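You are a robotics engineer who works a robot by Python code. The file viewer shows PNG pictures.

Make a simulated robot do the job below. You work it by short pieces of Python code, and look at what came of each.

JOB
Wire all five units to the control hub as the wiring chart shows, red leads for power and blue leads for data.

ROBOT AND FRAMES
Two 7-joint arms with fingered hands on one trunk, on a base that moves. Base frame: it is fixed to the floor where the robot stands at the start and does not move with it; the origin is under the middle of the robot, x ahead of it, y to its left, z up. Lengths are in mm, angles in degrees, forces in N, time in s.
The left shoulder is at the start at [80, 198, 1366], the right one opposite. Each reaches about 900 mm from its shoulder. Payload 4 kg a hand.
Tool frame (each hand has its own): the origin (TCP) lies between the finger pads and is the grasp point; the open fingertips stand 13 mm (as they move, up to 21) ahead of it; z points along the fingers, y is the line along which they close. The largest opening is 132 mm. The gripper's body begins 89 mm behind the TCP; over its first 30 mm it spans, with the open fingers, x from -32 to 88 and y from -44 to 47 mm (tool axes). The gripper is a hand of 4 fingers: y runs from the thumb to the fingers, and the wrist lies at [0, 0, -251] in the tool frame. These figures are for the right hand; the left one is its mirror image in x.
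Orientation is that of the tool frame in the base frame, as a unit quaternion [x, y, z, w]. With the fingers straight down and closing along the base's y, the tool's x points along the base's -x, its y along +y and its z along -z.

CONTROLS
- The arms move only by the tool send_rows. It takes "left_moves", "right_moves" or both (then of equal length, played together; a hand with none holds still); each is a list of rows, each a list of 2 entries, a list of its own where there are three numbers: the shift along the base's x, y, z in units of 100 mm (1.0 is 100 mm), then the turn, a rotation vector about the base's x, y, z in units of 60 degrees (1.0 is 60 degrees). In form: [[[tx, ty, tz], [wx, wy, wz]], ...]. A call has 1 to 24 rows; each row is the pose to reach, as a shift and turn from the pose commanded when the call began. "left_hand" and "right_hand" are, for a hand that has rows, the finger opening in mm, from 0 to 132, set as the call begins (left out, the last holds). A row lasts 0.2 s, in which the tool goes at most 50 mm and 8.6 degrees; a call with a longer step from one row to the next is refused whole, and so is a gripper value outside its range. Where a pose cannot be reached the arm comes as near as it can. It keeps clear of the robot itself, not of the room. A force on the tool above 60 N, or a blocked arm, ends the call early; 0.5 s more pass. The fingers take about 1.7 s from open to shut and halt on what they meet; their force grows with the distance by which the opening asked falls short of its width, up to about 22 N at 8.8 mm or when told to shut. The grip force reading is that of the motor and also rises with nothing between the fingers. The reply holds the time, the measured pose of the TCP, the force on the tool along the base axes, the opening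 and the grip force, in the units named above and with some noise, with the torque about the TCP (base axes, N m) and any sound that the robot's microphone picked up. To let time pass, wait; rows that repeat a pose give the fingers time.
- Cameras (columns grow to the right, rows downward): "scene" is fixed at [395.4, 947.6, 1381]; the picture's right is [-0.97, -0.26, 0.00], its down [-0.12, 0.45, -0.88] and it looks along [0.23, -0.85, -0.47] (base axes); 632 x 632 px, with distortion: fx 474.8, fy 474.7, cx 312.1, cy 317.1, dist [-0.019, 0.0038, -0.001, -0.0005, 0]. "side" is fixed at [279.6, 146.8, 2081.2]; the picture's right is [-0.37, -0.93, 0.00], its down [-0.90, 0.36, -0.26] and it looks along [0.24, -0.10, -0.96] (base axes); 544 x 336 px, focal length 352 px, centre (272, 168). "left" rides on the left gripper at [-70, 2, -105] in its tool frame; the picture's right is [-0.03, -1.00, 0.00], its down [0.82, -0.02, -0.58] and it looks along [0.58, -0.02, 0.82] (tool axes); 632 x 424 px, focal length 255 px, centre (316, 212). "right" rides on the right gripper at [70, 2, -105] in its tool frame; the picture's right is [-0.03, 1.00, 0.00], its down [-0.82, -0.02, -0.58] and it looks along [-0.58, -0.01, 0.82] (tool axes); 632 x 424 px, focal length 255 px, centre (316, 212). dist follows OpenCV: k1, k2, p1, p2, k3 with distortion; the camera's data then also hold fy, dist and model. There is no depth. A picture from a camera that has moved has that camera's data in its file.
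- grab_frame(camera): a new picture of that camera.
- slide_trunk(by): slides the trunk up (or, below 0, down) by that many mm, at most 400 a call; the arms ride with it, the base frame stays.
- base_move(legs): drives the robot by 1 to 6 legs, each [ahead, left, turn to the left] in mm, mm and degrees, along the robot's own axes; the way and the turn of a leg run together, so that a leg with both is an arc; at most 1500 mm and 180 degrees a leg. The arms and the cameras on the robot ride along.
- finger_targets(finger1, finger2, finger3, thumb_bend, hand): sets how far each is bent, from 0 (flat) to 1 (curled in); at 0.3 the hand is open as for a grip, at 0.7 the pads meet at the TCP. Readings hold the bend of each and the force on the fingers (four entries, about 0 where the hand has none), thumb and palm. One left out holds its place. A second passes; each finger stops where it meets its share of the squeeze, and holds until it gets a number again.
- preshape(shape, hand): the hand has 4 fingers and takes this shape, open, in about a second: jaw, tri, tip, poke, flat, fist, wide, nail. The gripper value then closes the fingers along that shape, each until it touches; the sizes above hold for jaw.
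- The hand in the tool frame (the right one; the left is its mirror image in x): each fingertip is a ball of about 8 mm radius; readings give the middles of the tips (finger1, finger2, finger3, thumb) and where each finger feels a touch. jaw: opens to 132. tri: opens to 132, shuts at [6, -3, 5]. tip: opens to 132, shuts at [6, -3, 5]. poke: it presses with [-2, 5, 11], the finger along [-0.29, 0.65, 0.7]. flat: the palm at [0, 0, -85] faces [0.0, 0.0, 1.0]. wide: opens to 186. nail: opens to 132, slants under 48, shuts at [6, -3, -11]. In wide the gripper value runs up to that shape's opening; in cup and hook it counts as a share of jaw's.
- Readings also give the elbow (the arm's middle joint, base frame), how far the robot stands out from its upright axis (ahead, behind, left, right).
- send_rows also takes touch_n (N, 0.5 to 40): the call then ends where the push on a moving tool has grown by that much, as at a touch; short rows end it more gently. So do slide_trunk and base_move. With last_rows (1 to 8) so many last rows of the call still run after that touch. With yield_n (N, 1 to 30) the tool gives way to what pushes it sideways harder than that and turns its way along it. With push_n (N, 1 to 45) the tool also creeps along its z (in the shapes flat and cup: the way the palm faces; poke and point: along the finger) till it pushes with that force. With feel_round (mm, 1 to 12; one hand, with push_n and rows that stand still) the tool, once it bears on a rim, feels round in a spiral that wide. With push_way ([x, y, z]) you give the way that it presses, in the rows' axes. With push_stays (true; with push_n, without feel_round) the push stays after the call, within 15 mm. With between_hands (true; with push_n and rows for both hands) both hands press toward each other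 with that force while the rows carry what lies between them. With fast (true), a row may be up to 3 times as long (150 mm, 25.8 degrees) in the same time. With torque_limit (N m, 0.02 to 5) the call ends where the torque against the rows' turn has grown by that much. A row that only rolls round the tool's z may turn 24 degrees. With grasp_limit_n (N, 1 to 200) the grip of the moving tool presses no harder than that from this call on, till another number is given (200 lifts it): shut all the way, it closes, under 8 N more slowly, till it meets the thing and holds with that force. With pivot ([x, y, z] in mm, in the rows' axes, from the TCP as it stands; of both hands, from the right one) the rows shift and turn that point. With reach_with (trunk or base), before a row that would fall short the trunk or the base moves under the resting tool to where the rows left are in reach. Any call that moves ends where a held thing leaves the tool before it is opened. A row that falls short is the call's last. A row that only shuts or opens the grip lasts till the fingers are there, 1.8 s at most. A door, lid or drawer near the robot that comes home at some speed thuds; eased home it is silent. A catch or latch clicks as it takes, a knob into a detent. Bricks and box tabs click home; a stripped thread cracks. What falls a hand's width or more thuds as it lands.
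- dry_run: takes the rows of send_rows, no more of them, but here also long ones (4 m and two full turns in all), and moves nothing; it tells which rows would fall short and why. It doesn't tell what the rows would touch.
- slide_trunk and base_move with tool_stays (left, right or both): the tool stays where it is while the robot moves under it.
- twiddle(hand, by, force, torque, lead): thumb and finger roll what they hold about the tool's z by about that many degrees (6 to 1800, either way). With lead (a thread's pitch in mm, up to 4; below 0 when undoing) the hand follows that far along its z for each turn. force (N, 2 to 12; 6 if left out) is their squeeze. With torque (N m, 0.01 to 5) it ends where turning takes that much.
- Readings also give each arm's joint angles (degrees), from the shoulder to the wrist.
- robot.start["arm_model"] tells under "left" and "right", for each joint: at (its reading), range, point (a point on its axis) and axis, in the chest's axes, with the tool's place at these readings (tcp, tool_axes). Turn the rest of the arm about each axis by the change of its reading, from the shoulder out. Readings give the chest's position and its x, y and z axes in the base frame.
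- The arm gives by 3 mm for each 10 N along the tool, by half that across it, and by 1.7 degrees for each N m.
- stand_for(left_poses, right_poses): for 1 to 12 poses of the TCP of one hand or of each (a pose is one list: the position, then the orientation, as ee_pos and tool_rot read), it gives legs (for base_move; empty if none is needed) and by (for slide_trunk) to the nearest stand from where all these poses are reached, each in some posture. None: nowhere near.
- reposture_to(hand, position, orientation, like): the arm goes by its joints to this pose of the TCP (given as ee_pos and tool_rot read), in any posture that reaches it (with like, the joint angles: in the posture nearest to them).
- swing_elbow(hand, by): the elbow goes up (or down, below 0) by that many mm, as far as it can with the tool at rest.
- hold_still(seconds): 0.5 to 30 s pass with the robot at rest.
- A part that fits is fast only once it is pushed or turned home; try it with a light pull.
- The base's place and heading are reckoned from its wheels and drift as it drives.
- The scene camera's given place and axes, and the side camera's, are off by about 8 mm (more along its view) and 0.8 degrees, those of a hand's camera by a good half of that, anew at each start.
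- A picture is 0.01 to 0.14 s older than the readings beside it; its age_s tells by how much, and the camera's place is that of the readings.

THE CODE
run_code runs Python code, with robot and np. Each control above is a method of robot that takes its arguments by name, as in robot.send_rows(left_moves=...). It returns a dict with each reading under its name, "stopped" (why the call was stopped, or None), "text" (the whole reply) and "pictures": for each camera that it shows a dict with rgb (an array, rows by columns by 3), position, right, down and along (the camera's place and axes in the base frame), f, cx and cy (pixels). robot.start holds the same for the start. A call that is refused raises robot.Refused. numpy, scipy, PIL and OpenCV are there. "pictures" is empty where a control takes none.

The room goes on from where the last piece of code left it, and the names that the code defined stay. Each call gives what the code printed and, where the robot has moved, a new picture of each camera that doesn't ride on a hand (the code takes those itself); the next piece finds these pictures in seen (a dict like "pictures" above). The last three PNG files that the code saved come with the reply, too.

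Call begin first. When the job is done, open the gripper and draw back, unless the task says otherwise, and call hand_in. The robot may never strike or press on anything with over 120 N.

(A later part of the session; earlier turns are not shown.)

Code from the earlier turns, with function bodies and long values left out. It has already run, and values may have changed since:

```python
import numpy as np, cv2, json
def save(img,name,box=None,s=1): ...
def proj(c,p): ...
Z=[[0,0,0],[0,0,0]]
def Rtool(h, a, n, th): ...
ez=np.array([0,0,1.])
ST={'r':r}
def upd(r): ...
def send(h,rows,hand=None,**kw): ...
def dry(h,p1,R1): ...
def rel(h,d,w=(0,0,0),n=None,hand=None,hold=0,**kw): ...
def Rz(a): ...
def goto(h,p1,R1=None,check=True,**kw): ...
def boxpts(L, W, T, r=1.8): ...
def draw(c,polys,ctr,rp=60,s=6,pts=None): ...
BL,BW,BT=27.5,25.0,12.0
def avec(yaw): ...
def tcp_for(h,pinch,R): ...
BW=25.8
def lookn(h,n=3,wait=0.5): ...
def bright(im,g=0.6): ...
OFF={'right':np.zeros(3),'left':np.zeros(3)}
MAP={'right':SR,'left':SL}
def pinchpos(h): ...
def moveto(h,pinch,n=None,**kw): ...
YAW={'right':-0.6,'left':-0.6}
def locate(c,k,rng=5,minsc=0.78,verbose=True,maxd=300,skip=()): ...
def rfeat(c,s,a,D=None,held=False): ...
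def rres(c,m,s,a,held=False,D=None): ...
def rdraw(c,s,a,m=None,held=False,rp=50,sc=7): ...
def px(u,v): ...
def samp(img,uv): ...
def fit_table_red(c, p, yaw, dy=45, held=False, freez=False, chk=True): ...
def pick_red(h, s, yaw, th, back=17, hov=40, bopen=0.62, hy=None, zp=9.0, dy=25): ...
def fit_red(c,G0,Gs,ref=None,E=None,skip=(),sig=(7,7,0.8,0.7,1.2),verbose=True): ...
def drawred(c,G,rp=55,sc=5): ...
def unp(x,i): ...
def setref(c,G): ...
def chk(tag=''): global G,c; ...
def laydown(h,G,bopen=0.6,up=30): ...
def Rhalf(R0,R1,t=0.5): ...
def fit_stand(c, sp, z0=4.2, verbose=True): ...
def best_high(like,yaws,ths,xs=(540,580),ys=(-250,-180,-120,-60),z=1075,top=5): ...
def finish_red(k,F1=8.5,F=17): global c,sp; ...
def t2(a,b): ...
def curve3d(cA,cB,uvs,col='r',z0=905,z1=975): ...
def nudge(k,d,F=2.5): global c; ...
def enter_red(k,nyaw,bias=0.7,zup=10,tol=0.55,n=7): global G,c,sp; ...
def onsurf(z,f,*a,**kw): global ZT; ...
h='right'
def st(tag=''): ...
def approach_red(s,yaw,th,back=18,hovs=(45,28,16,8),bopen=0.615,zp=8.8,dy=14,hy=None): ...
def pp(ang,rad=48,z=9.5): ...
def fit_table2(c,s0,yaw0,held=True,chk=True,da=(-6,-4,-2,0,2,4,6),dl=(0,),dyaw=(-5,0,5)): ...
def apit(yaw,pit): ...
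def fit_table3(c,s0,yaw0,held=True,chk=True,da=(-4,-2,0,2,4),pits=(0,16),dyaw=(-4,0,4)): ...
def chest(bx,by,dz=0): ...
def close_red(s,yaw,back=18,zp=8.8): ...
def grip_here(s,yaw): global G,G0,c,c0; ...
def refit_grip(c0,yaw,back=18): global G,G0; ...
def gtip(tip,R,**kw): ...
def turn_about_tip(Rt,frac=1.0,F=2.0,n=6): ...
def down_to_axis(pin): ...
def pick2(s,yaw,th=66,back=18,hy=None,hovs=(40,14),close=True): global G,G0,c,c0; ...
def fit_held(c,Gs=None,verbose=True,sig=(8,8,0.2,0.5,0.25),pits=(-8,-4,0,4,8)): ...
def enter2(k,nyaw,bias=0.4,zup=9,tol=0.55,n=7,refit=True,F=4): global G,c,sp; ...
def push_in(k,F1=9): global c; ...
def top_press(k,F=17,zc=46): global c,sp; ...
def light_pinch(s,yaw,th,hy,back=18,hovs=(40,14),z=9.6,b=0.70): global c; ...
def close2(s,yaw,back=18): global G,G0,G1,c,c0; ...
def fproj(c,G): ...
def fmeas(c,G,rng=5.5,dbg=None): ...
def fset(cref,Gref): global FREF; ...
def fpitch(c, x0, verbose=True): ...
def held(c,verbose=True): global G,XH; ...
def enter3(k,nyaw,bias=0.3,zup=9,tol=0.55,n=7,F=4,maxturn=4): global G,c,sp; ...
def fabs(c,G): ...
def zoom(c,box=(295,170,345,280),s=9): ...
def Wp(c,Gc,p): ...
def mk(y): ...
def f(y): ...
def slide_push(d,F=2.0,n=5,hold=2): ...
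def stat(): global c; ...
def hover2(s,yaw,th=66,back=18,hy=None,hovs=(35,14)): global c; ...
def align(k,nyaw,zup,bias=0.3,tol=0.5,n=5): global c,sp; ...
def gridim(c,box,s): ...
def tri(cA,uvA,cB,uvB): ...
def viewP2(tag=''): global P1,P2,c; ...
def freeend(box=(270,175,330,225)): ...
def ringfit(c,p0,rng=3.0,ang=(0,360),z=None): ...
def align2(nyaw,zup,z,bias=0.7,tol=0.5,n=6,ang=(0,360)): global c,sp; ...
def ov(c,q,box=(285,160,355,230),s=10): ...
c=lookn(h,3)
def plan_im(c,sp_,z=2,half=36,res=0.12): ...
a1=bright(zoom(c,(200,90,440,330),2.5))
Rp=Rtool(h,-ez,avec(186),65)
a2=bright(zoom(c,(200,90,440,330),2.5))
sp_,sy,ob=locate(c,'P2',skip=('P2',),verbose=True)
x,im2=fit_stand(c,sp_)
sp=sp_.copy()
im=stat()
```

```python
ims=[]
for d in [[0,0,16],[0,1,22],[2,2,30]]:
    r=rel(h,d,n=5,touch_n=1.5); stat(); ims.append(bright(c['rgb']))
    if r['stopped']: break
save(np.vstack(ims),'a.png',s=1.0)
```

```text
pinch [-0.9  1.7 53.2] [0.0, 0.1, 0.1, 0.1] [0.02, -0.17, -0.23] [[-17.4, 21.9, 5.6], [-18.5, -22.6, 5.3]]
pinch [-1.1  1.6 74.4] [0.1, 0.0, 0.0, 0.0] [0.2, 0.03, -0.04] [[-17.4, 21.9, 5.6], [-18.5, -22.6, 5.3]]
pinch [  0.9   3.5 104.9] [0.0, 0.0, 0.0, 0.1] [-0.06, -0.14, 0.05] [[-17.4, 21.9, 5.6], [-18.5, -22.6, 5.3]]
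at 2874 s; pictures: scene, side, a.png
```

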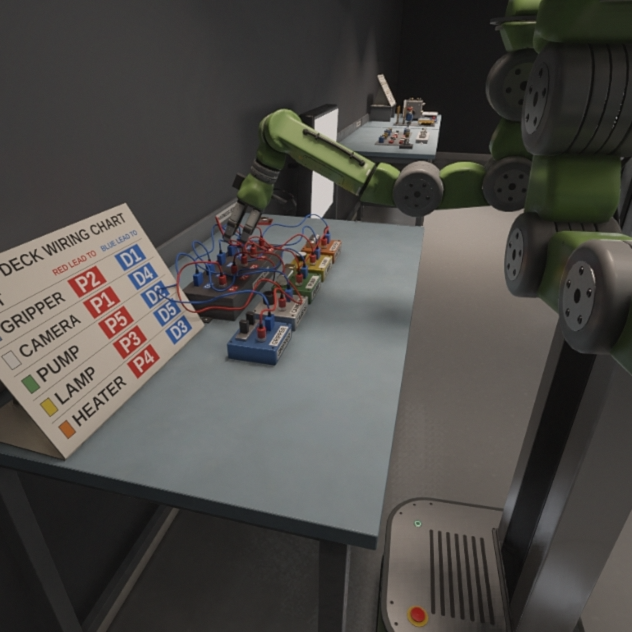

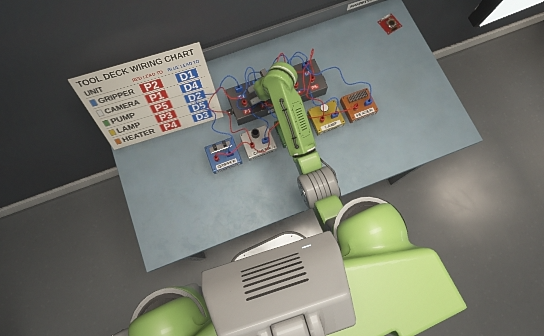

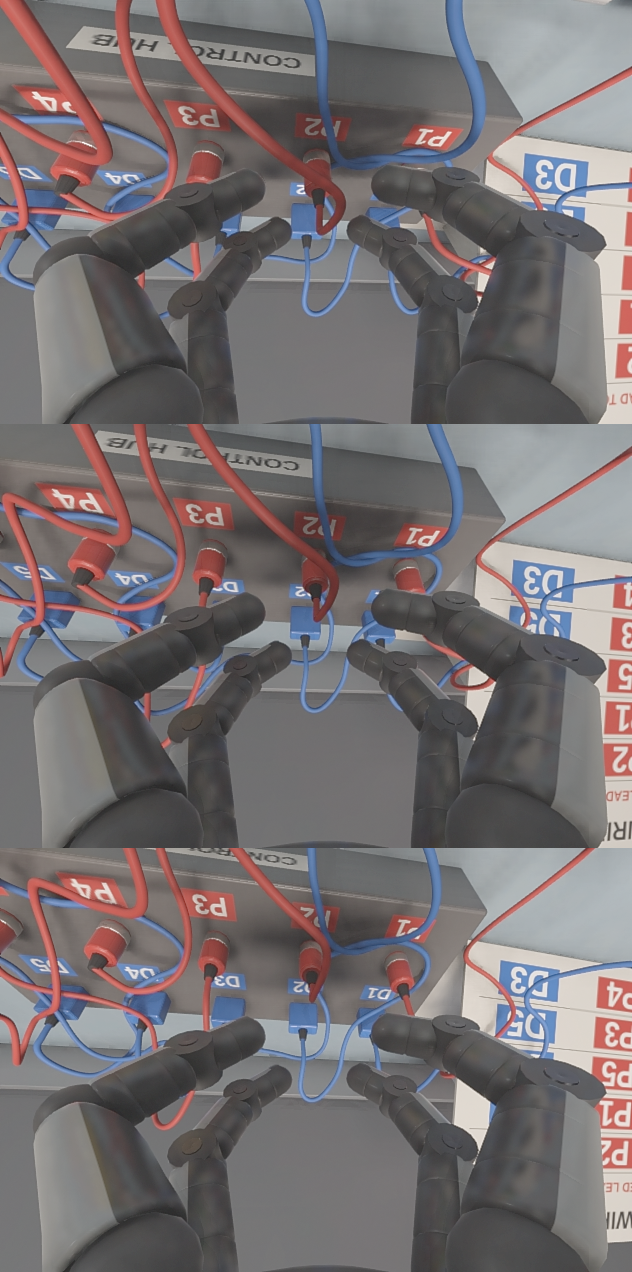

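```python
p=pinchpos(h); moveto(h,[p[0],p[1],1075],touch_n=2)
upd(robot.preshape(shape='jaw',hand=h)); send(h,[Z]*6,hand=132)
Rv=Rtool(h,avec(178),ez,-8)
V={}
for nm,pp in [('h1',[880,-60,1085]),('h2',[880,-210,1085])]:
    t=dry(h,tcp_for(h,pp,Rv),Rv)['text']; print(nm,t[:200])
    if t.startswith('every'):
        goto(h,tcp_for(h,pp,Rv),Rv,touch_n=3); V[nm]=lookn(h,3); save(bright(V[nm]['rgb']),nm+'.png',s=2)
```

```text
h1 every row is in reach
right fingertips at the last pose, as now bent (base frame): [[846.0, 15.0, 1080.0], [882.0, 14.0, 1085.0], [878.0, -133.0, 1084.0], [841.0, -133.0, 1079.0]]
h2 every row is in reach
right fingertips at the last pose, as now bent (base frame): [[847.0, -135.0, 1081.0], [883.0, -136.0, 1086.0], [877.0, -283.0, 1084.0], [840.0, -283.0, 1080.0]]
at 2889 s; pictures: scene, side, h1.png, h2.png
```

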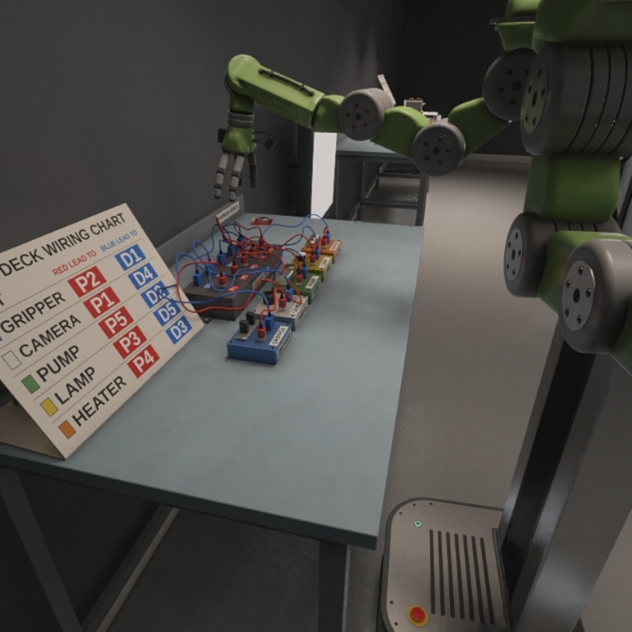

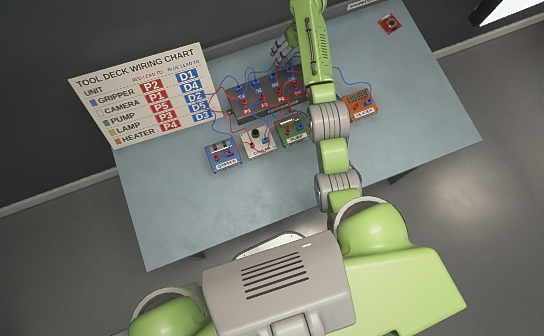

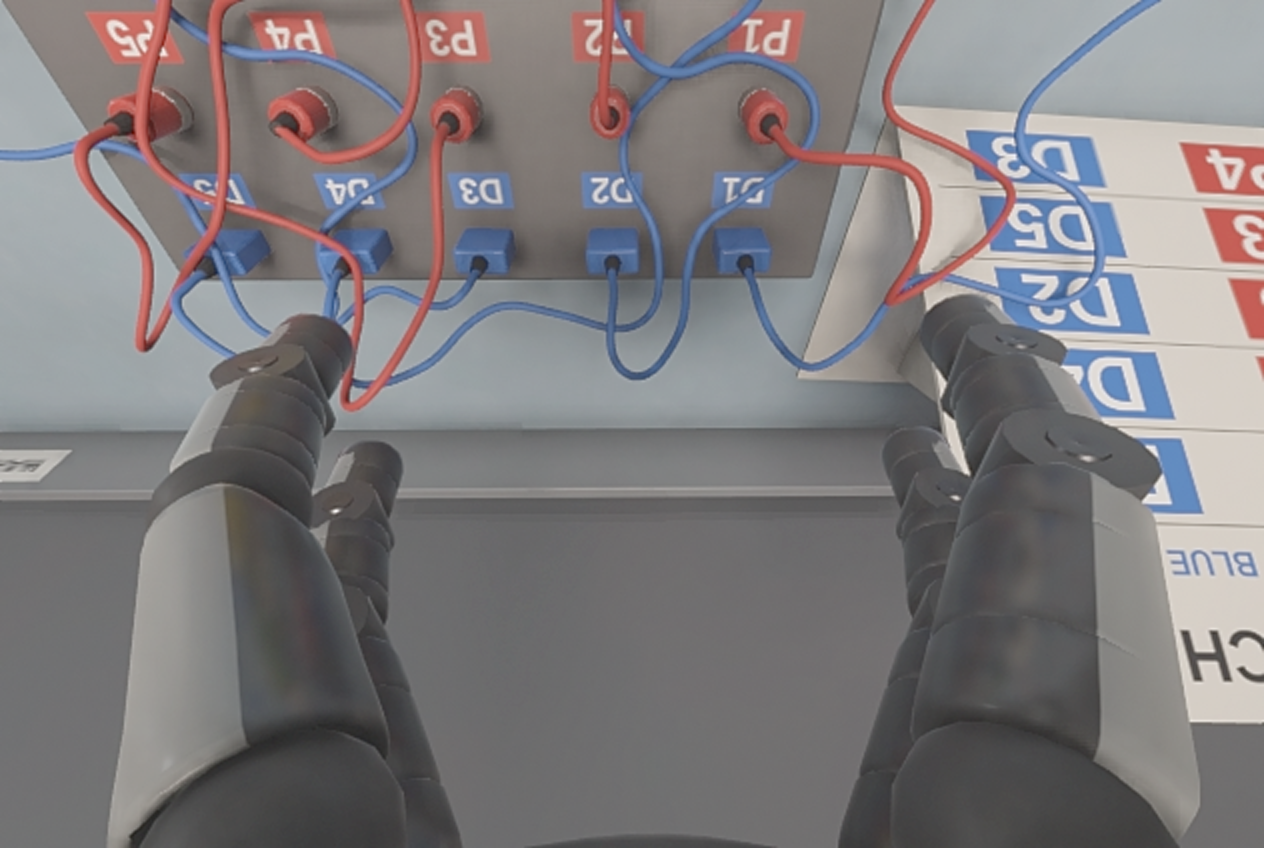

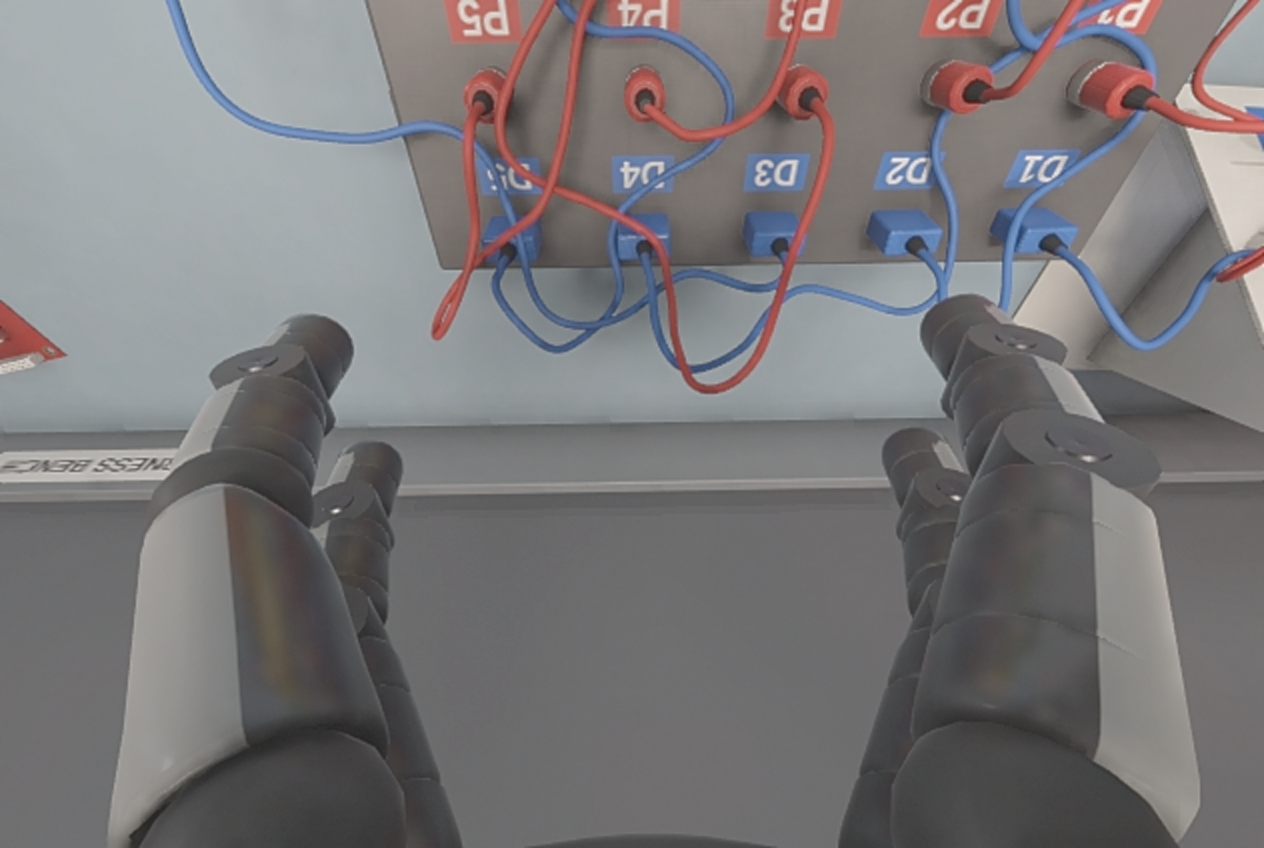

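```python
Rv=Rtool(h,avec(178),ez,-2)
for nm,pp in [('u1',[730,-270,1100]),('u2',[730,-110,1100]),('u3',[720,60,1100])]:
    t=dry(h,tcp_for(h,pp,Rv),Rv)['text']; print(nm,t[:200])
    if t.startswith('every'):
        r=goto(h,tcp_for(h,pp,Rv),Rv,touch_n=3); st(); V[nm]=lookn(h,3); save(bright(V[nm]['rgb'][::-1,::-1].copy()),nm+'.png',s=2)
```

```text
u1 every row is in reach
right fingertips at the last pose, as now bent (base frame): [[697.0, -196.0, 1099.0], [733.0, -197.0, 1100.0], [728.0, -344.0, 1099.0], [691.0, -344.0, 1098.0]]
 [ 712. -271. 1104.] ff [0.0, 0.0, 0.0, 0.0] F None None
u2 right hand would fall short: row 4 (row 4: joint 3, 6 at its end (1 is at the shoulder); short by 38.0 mm and 0.0 degrees; the last pose is in reach with the trunk moved by 50.0 mm; with reach_with th
u3 right hand would fall short: row 3, 4, 5, 6, 7 (row 3: joint 3, 6 at its end (1 is at the shoulder); short by 33.0 mm and 0.0 degrees; the last pose is in reach with the trunk moved by 50.0 mm; with r
at 2896 s; pictures: scene, side, u1.png
```

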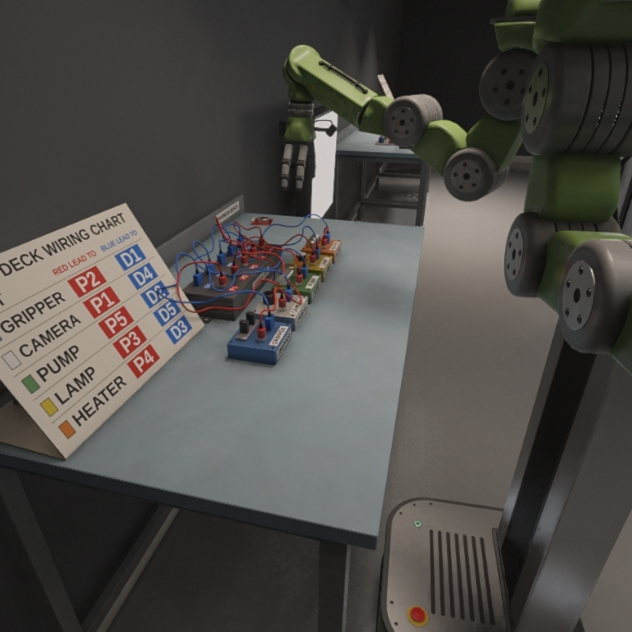

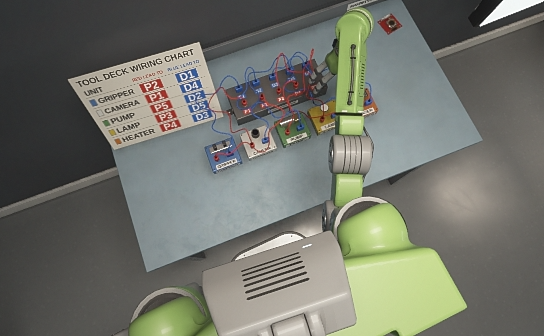

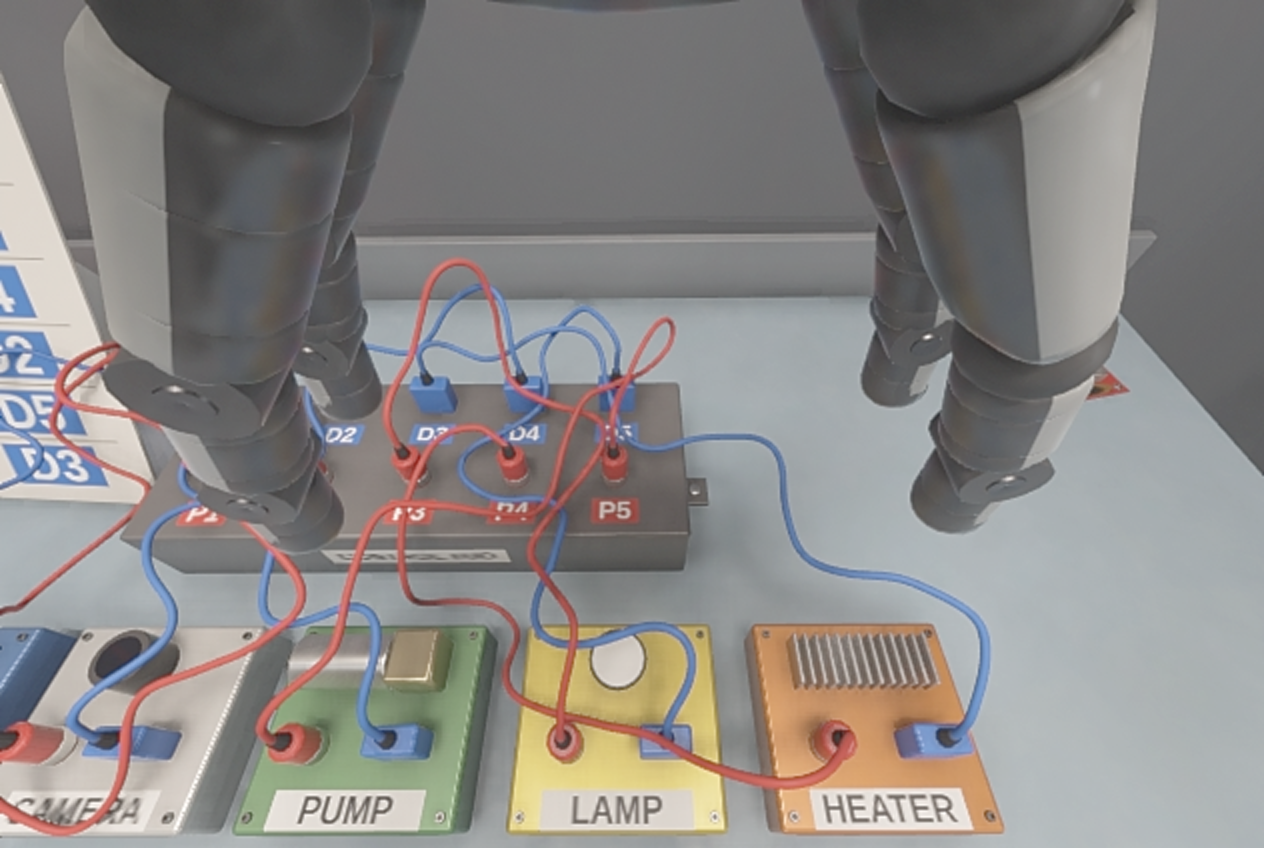

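```python
r=ST['r']; print({k_:v for k_,v in r.items() if 'base' in k_ or 'left_ee' in k_ or 'left_el' in k_ or 'stands' in k_})
r=upd(robot.base_move(legs=[[-10,170,0]])); print(r['stopped'],pinchpos(h)); V['u2']=lookn(h,3); save(bright(V['u2']['rgb'][::-1,::-1].copy()),'u2.png',s=2)
```

```text
{'left_ee_pos': [226.7, 824.4, 1050.2], 'left_elbow': [244.7, 537.8, 1198.3], 'stands out': [583.0, 275.0, 733.0, 501.0]}
None [ 722.48 -104.63 1100.32]
at 2899 s; pictures: scene, side, u2.png
```

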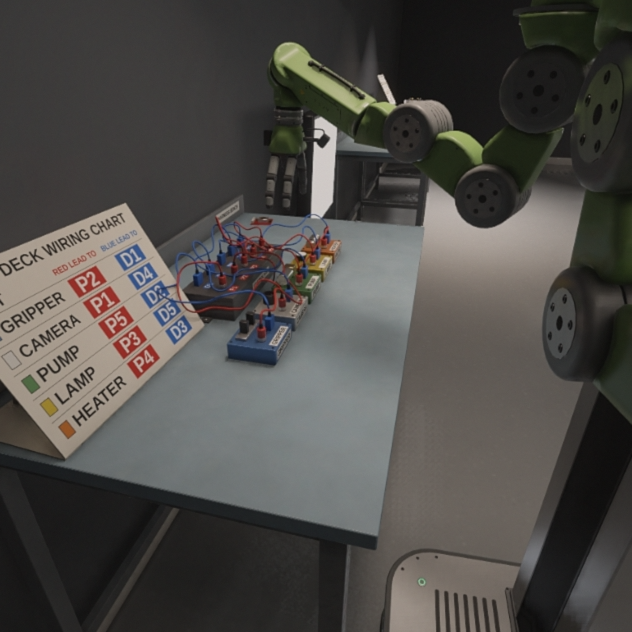

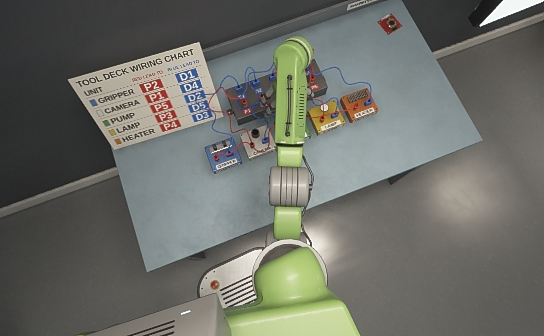

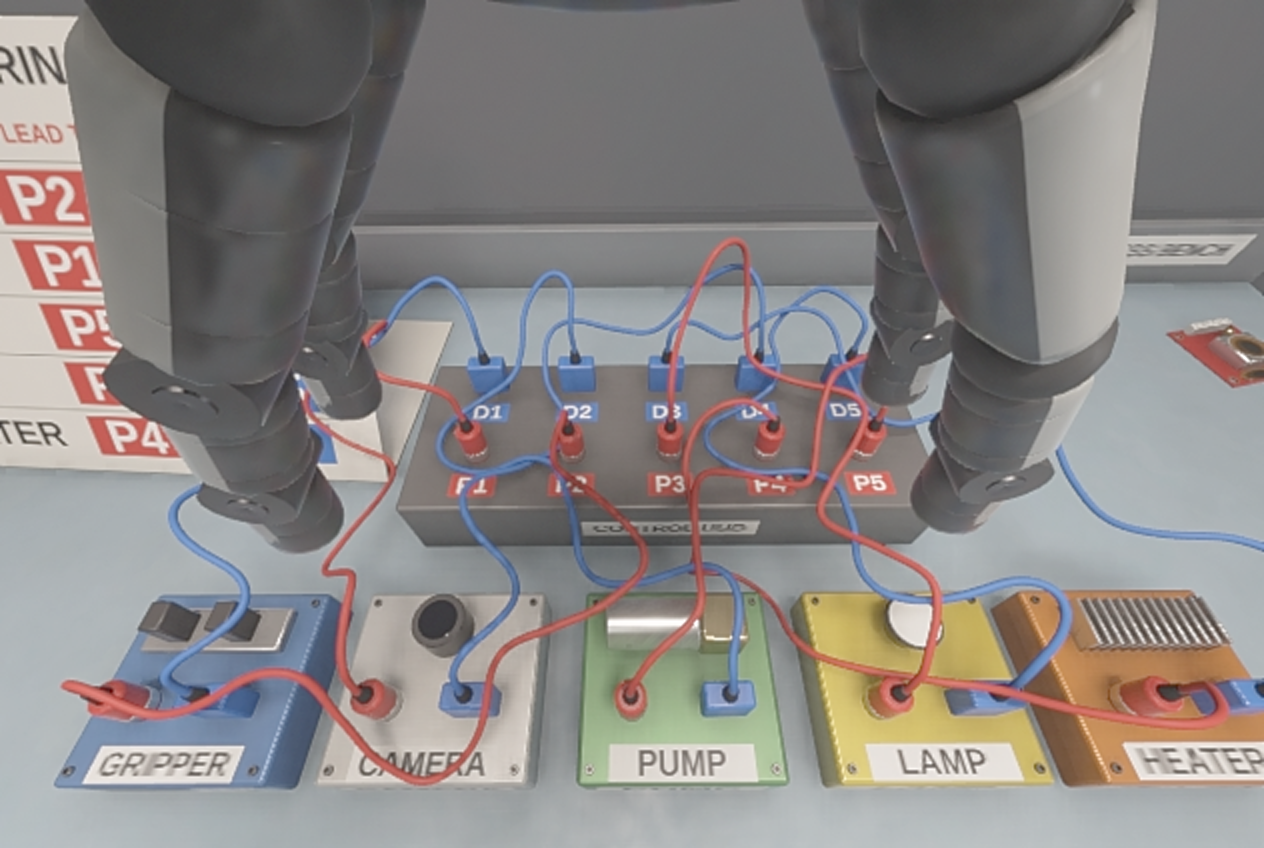

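```python
print([ (n,globals()[n]) for n in ['BL','BW','BT'] if n in globals()])
def model_pts(kk,s,dz=0):
    Rm=Rz(YAW[h])
    if 'P' in kk:
        t=np.linspace(0,2*np.pi,40); P_=np.array([[8.07*np.cos(a),8.07*np.sin(a),z] for a in t for z in (0.3,27.6)])
    else:
        B=boxpts(BL,BW,BT); P_=np.c_[B[:,2],B[:,1],-B[:,0]]
    return s+[0,0,dz]+P_@Rm.T
def sheet(c,keys,rp=20,s=6):
    out=[]
    for kk in keys:
        sp_,sy,ob=locate(c,kk,rng=7,skip=(kk,),verbose=False)
        uv=proj(c,model_pts(kk,sp_,0.3)); hl=cv2.convexHull(uv.astype(np.float32))[:,0]
        im=bright(draw(c,[(hl,(0,255,0))],sp_+[0,0,14],rp,s))[::-1,::-1].copy()
        cv2.putText(im,kk+' n%d'%len(ob),(3,14),0,0.5,(0,0,0),2); out.append(im)
    return np.hstack(out)
c=V['u2']
rows=[sheet(c,['D1','D2','D3','D4','D5']),sheet(c,['P1','P2','P3','P4','P5']),sheet(c,['gripP','camP','pumpP','lampP','heatP'],24,5),sheet(c,['gripD','camD','pumpD','lampD','heatD'],24,5)]
save(np.vstack(rows),'a.png')
```

```text
[('BL', 27.5), ('BW', 25.8), ('BT', 12.0)]
at 2899 s; pictures: a.png
```

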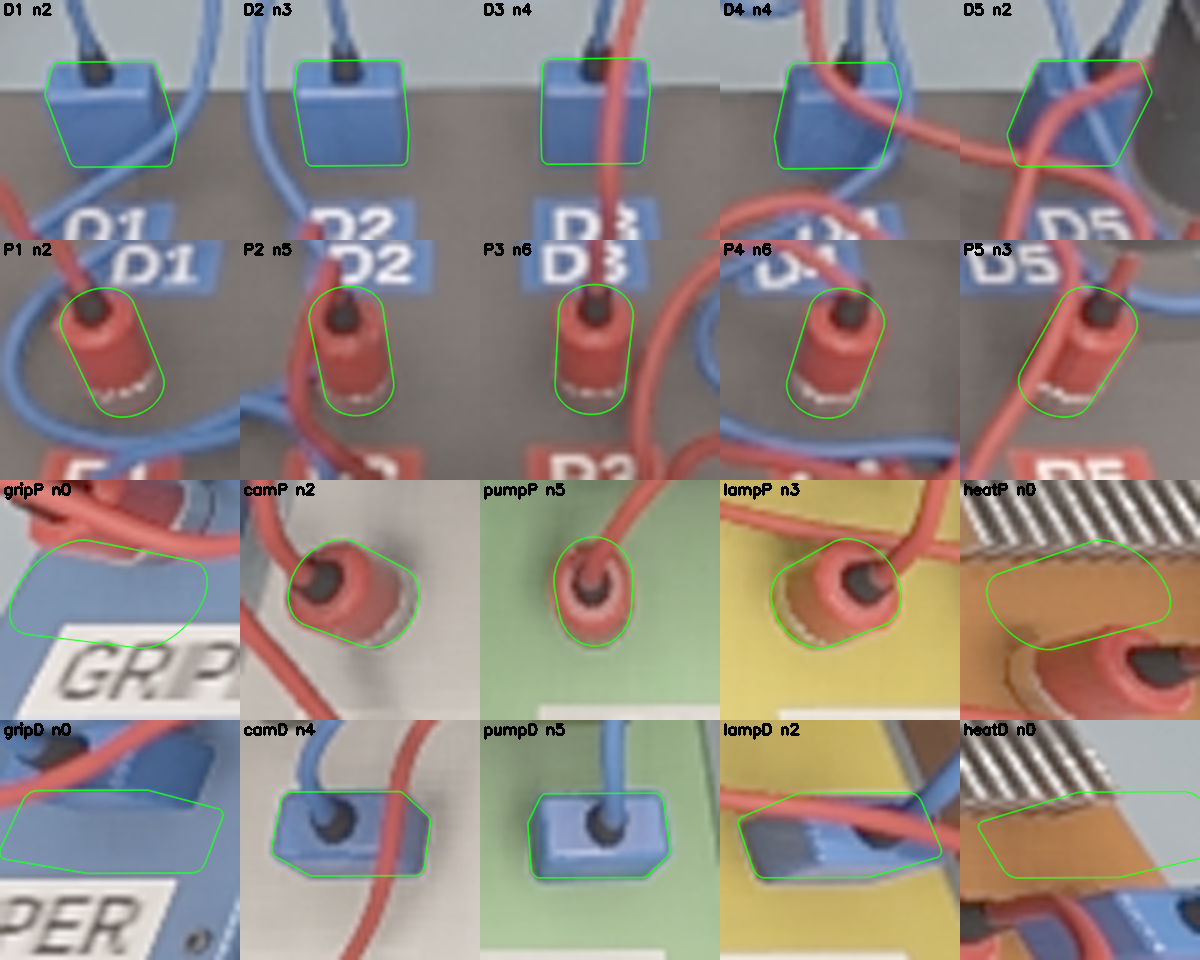

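```python
def sheet2(c,ref,keys,rp=30,s=5):
    out=[]; s0,sy,ob=locate(c,ref,rng=7,skip=(ref,),verbose=True,maxd=500)
    for kk in keys:
        sp_=s0+Rz(sy)@(MAP[h][kk]-MAP[h][ref])
        uv=proj(c,model_pts(kk,sp_,0.3)); hl=cv2.convexHull(uv.astype(np.float32))[:,0]
        im=bright(draw(c,[(hl,(0,255,0))],sp_+[0,0,14],rp,s))[::-1,::-1].copy()
        cv2.putText(im,kk,(3,14),0,0.5,(0,0,0),2); out.append(im)
    return np.hstack(out)
r1=sheet2(V['u2'],'pumpP',['gripP','gripD','heatP','camP'])
O0=OFF[h].copy()
r2=sheet2(V['u1'],'P3',['pumpP','pumpD','heatP','heatD'])
save(np.vstack([r1,r2]),'a.png')
```

```text
sock pumpP off [ -3.55 -34.57   0.06  -3.34] gripL1:0.85 pumpL1:0.86 lampL0:0.89 lampL1:0.94 LD1:0.89 LP3:0.89 LP5:0.94 LD5:0.92 res 1.9
sock P3 off [ -7.28 -40.22  -0.56  -3.28] pumpL0:0.90 pumpL1:0.91 heatL1:0.88 LD2:0.86 LD4:0.88 LP5:0.92 res 1.1
at 2899 s; pictures: a.png
```

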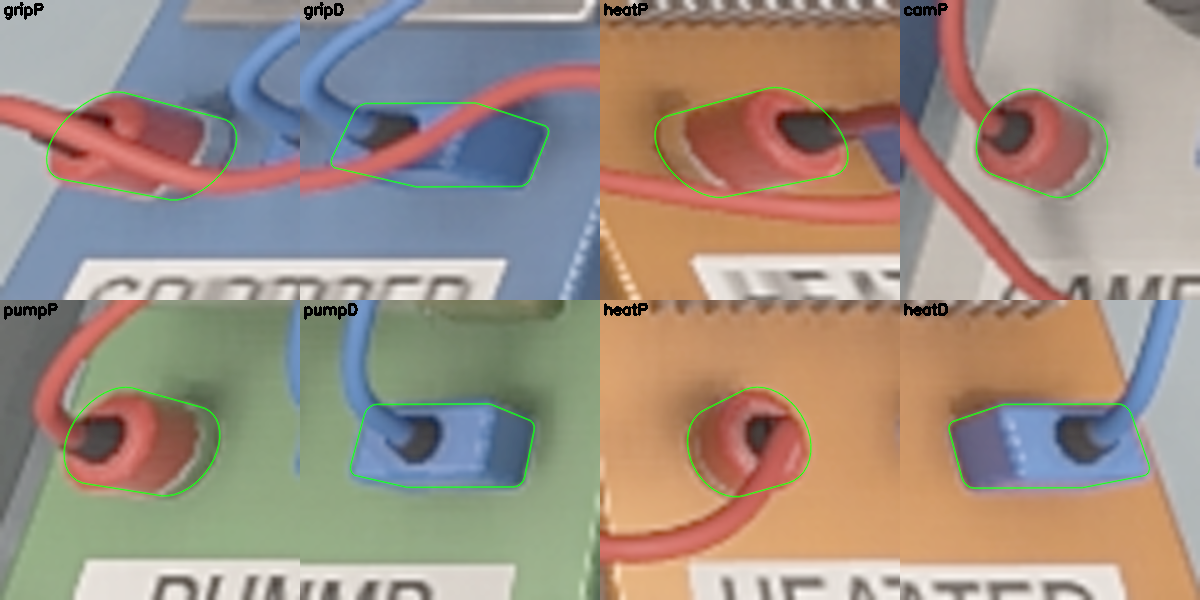

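```python
r=upd(robot.base_move(legs=[[-170,-200,0]])); print(r['stopped'],r['robot x, y, heading'],r['right_ee_pos'],r['left_ee_pos'])
r=send('left',[Z]*8,hand=132); print(r['left_opening'],r['right_opening'],r['stopped'])
r=upd(robot.hold_still(seconds=5)); print(r['text'][-400:])
s0=robot.start['pictures']; s1=robot.grab_frame(camera='scene')['pictures']['scene']['rgb']; d1=robot.grab_frame(camera='side')['pictures']['side']['rgb']
save(np.hstack([s0['scene']['rgb'][180:480,0:440],s1[180:480,0:440]]),'a.png',s=1.7)
save(np.vstack([s0['side']['rgb'][0:230,50:480],d1[0:230,50:480]]),'b.png',s=2.4)
V['f']=lookn(h,3); save(bright(V['f']['rgb'][::-1,::-1].copy()),'c.png',s=2)
```

```text
None [5.7, 122.9, -0.3] [535.3, -301.4, 1103.5] [52.2, 796.0, 1051.8]
130.9 130.7 None
, -73.3, 6.2], [19.2, -74.7, 4.3]]
right_joint angles: [26.5, 18.5, 89.2, 6.6, 60.8, -147.2, -55.0]
right_elbow: [263.0, -169.4, 1261.7]
trunk travel left (down, up): [-746.0, 94.0]
robot x, y, heading: [5.8, 123.0, -0.3]
stands out: [583.0, 275.0, 732.0, 501.0]
chest position: [5.7, 122.0, 1336.0]
chest axes: [[1.0, -0.0046, -0.0013], [0.0046, 1.0, -0.0007], [0.0013, 0.0007, 1.0]]
stops so far: 1
at 2910 s; pictures: scene, side, a.png, b.png, c.png
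```

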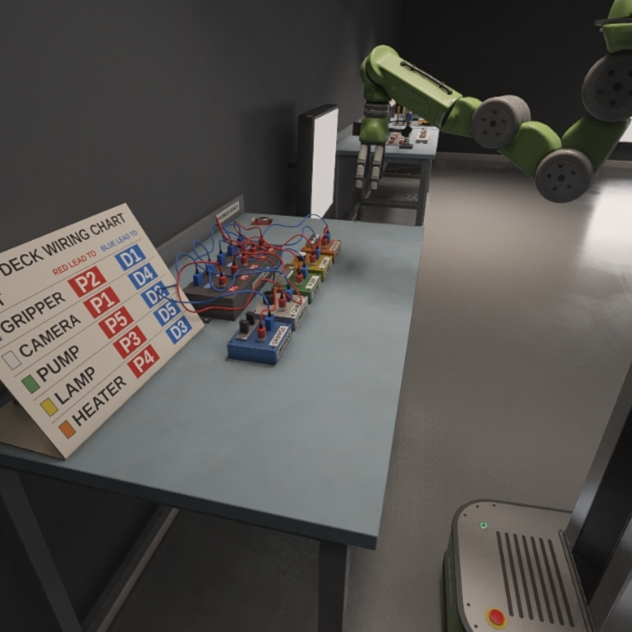

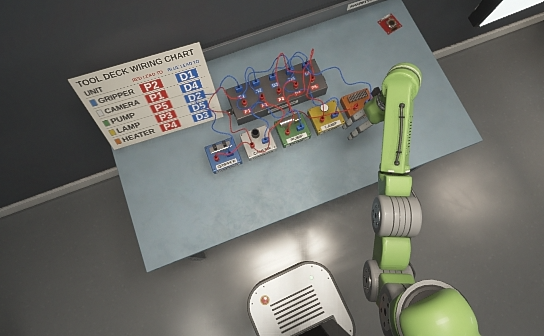

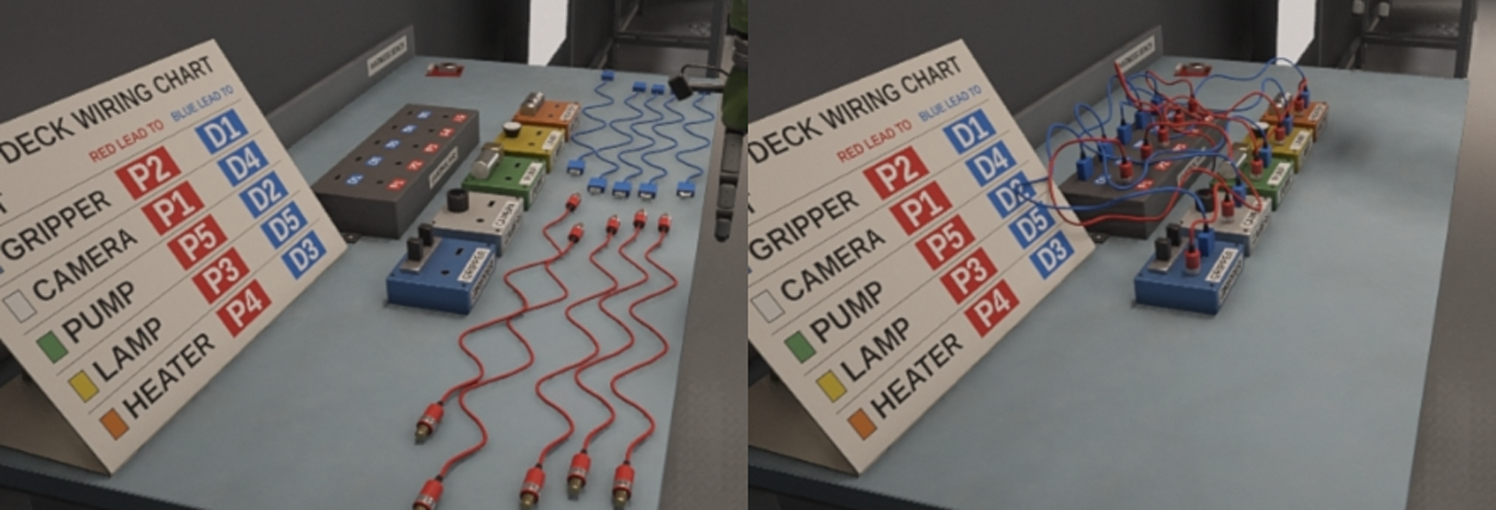

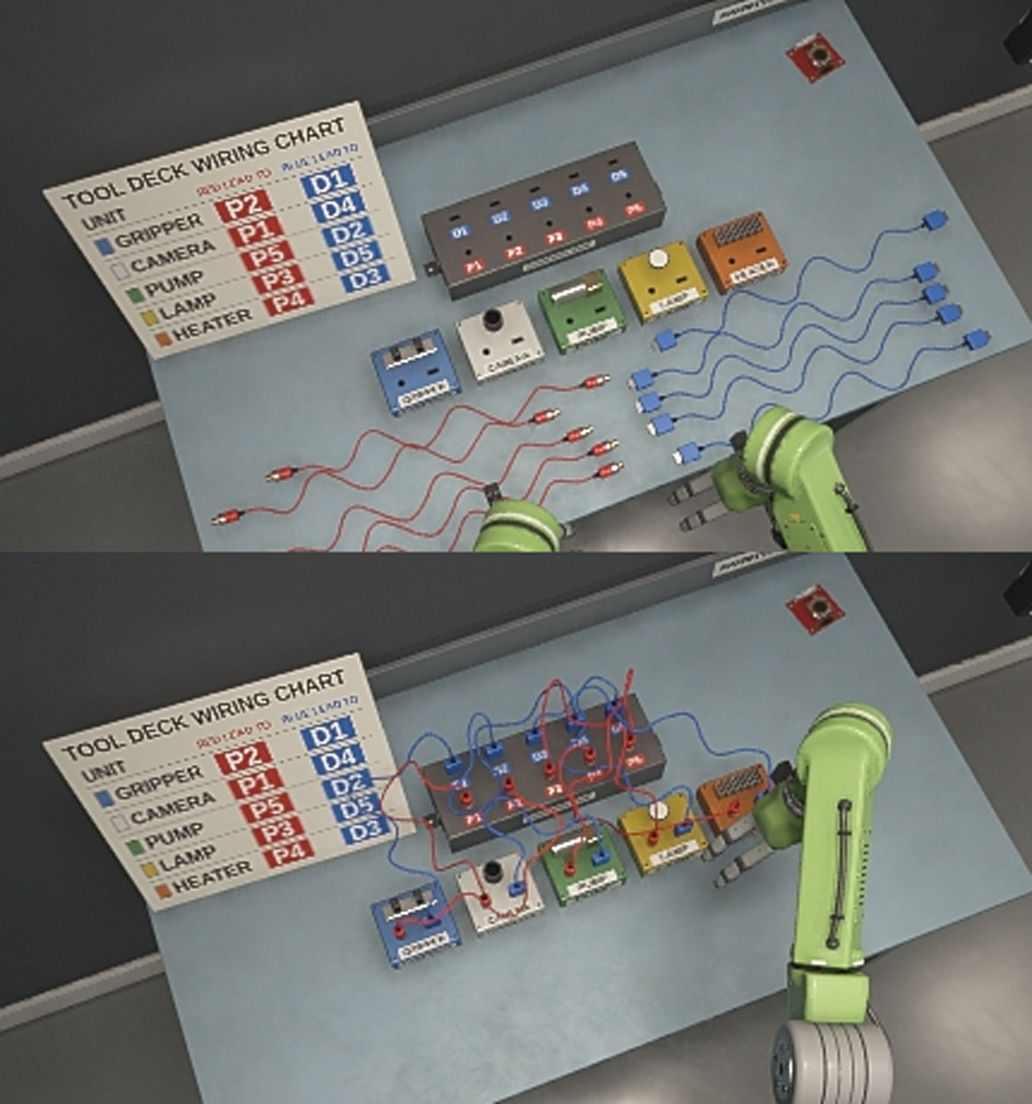

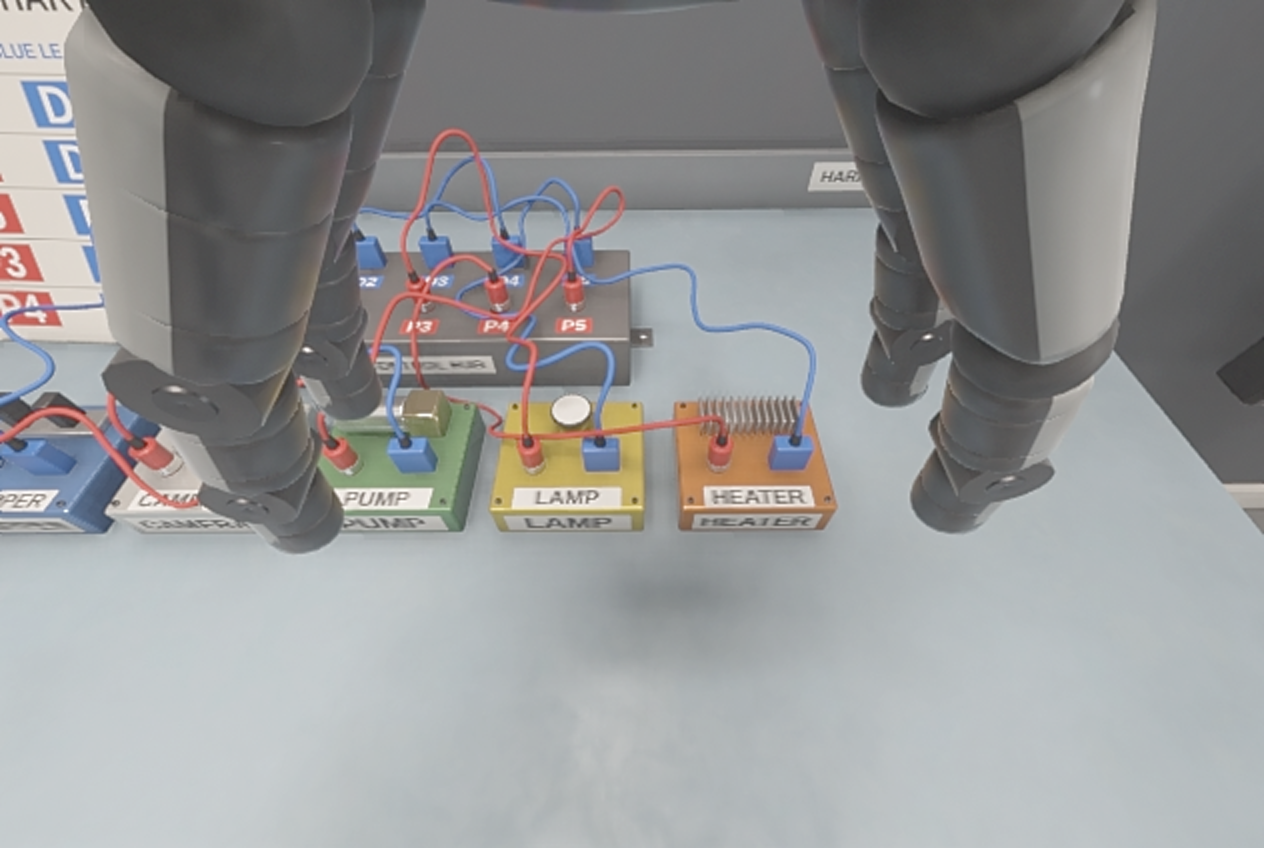

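Request:
hand_in()

```text
Handed in.
```

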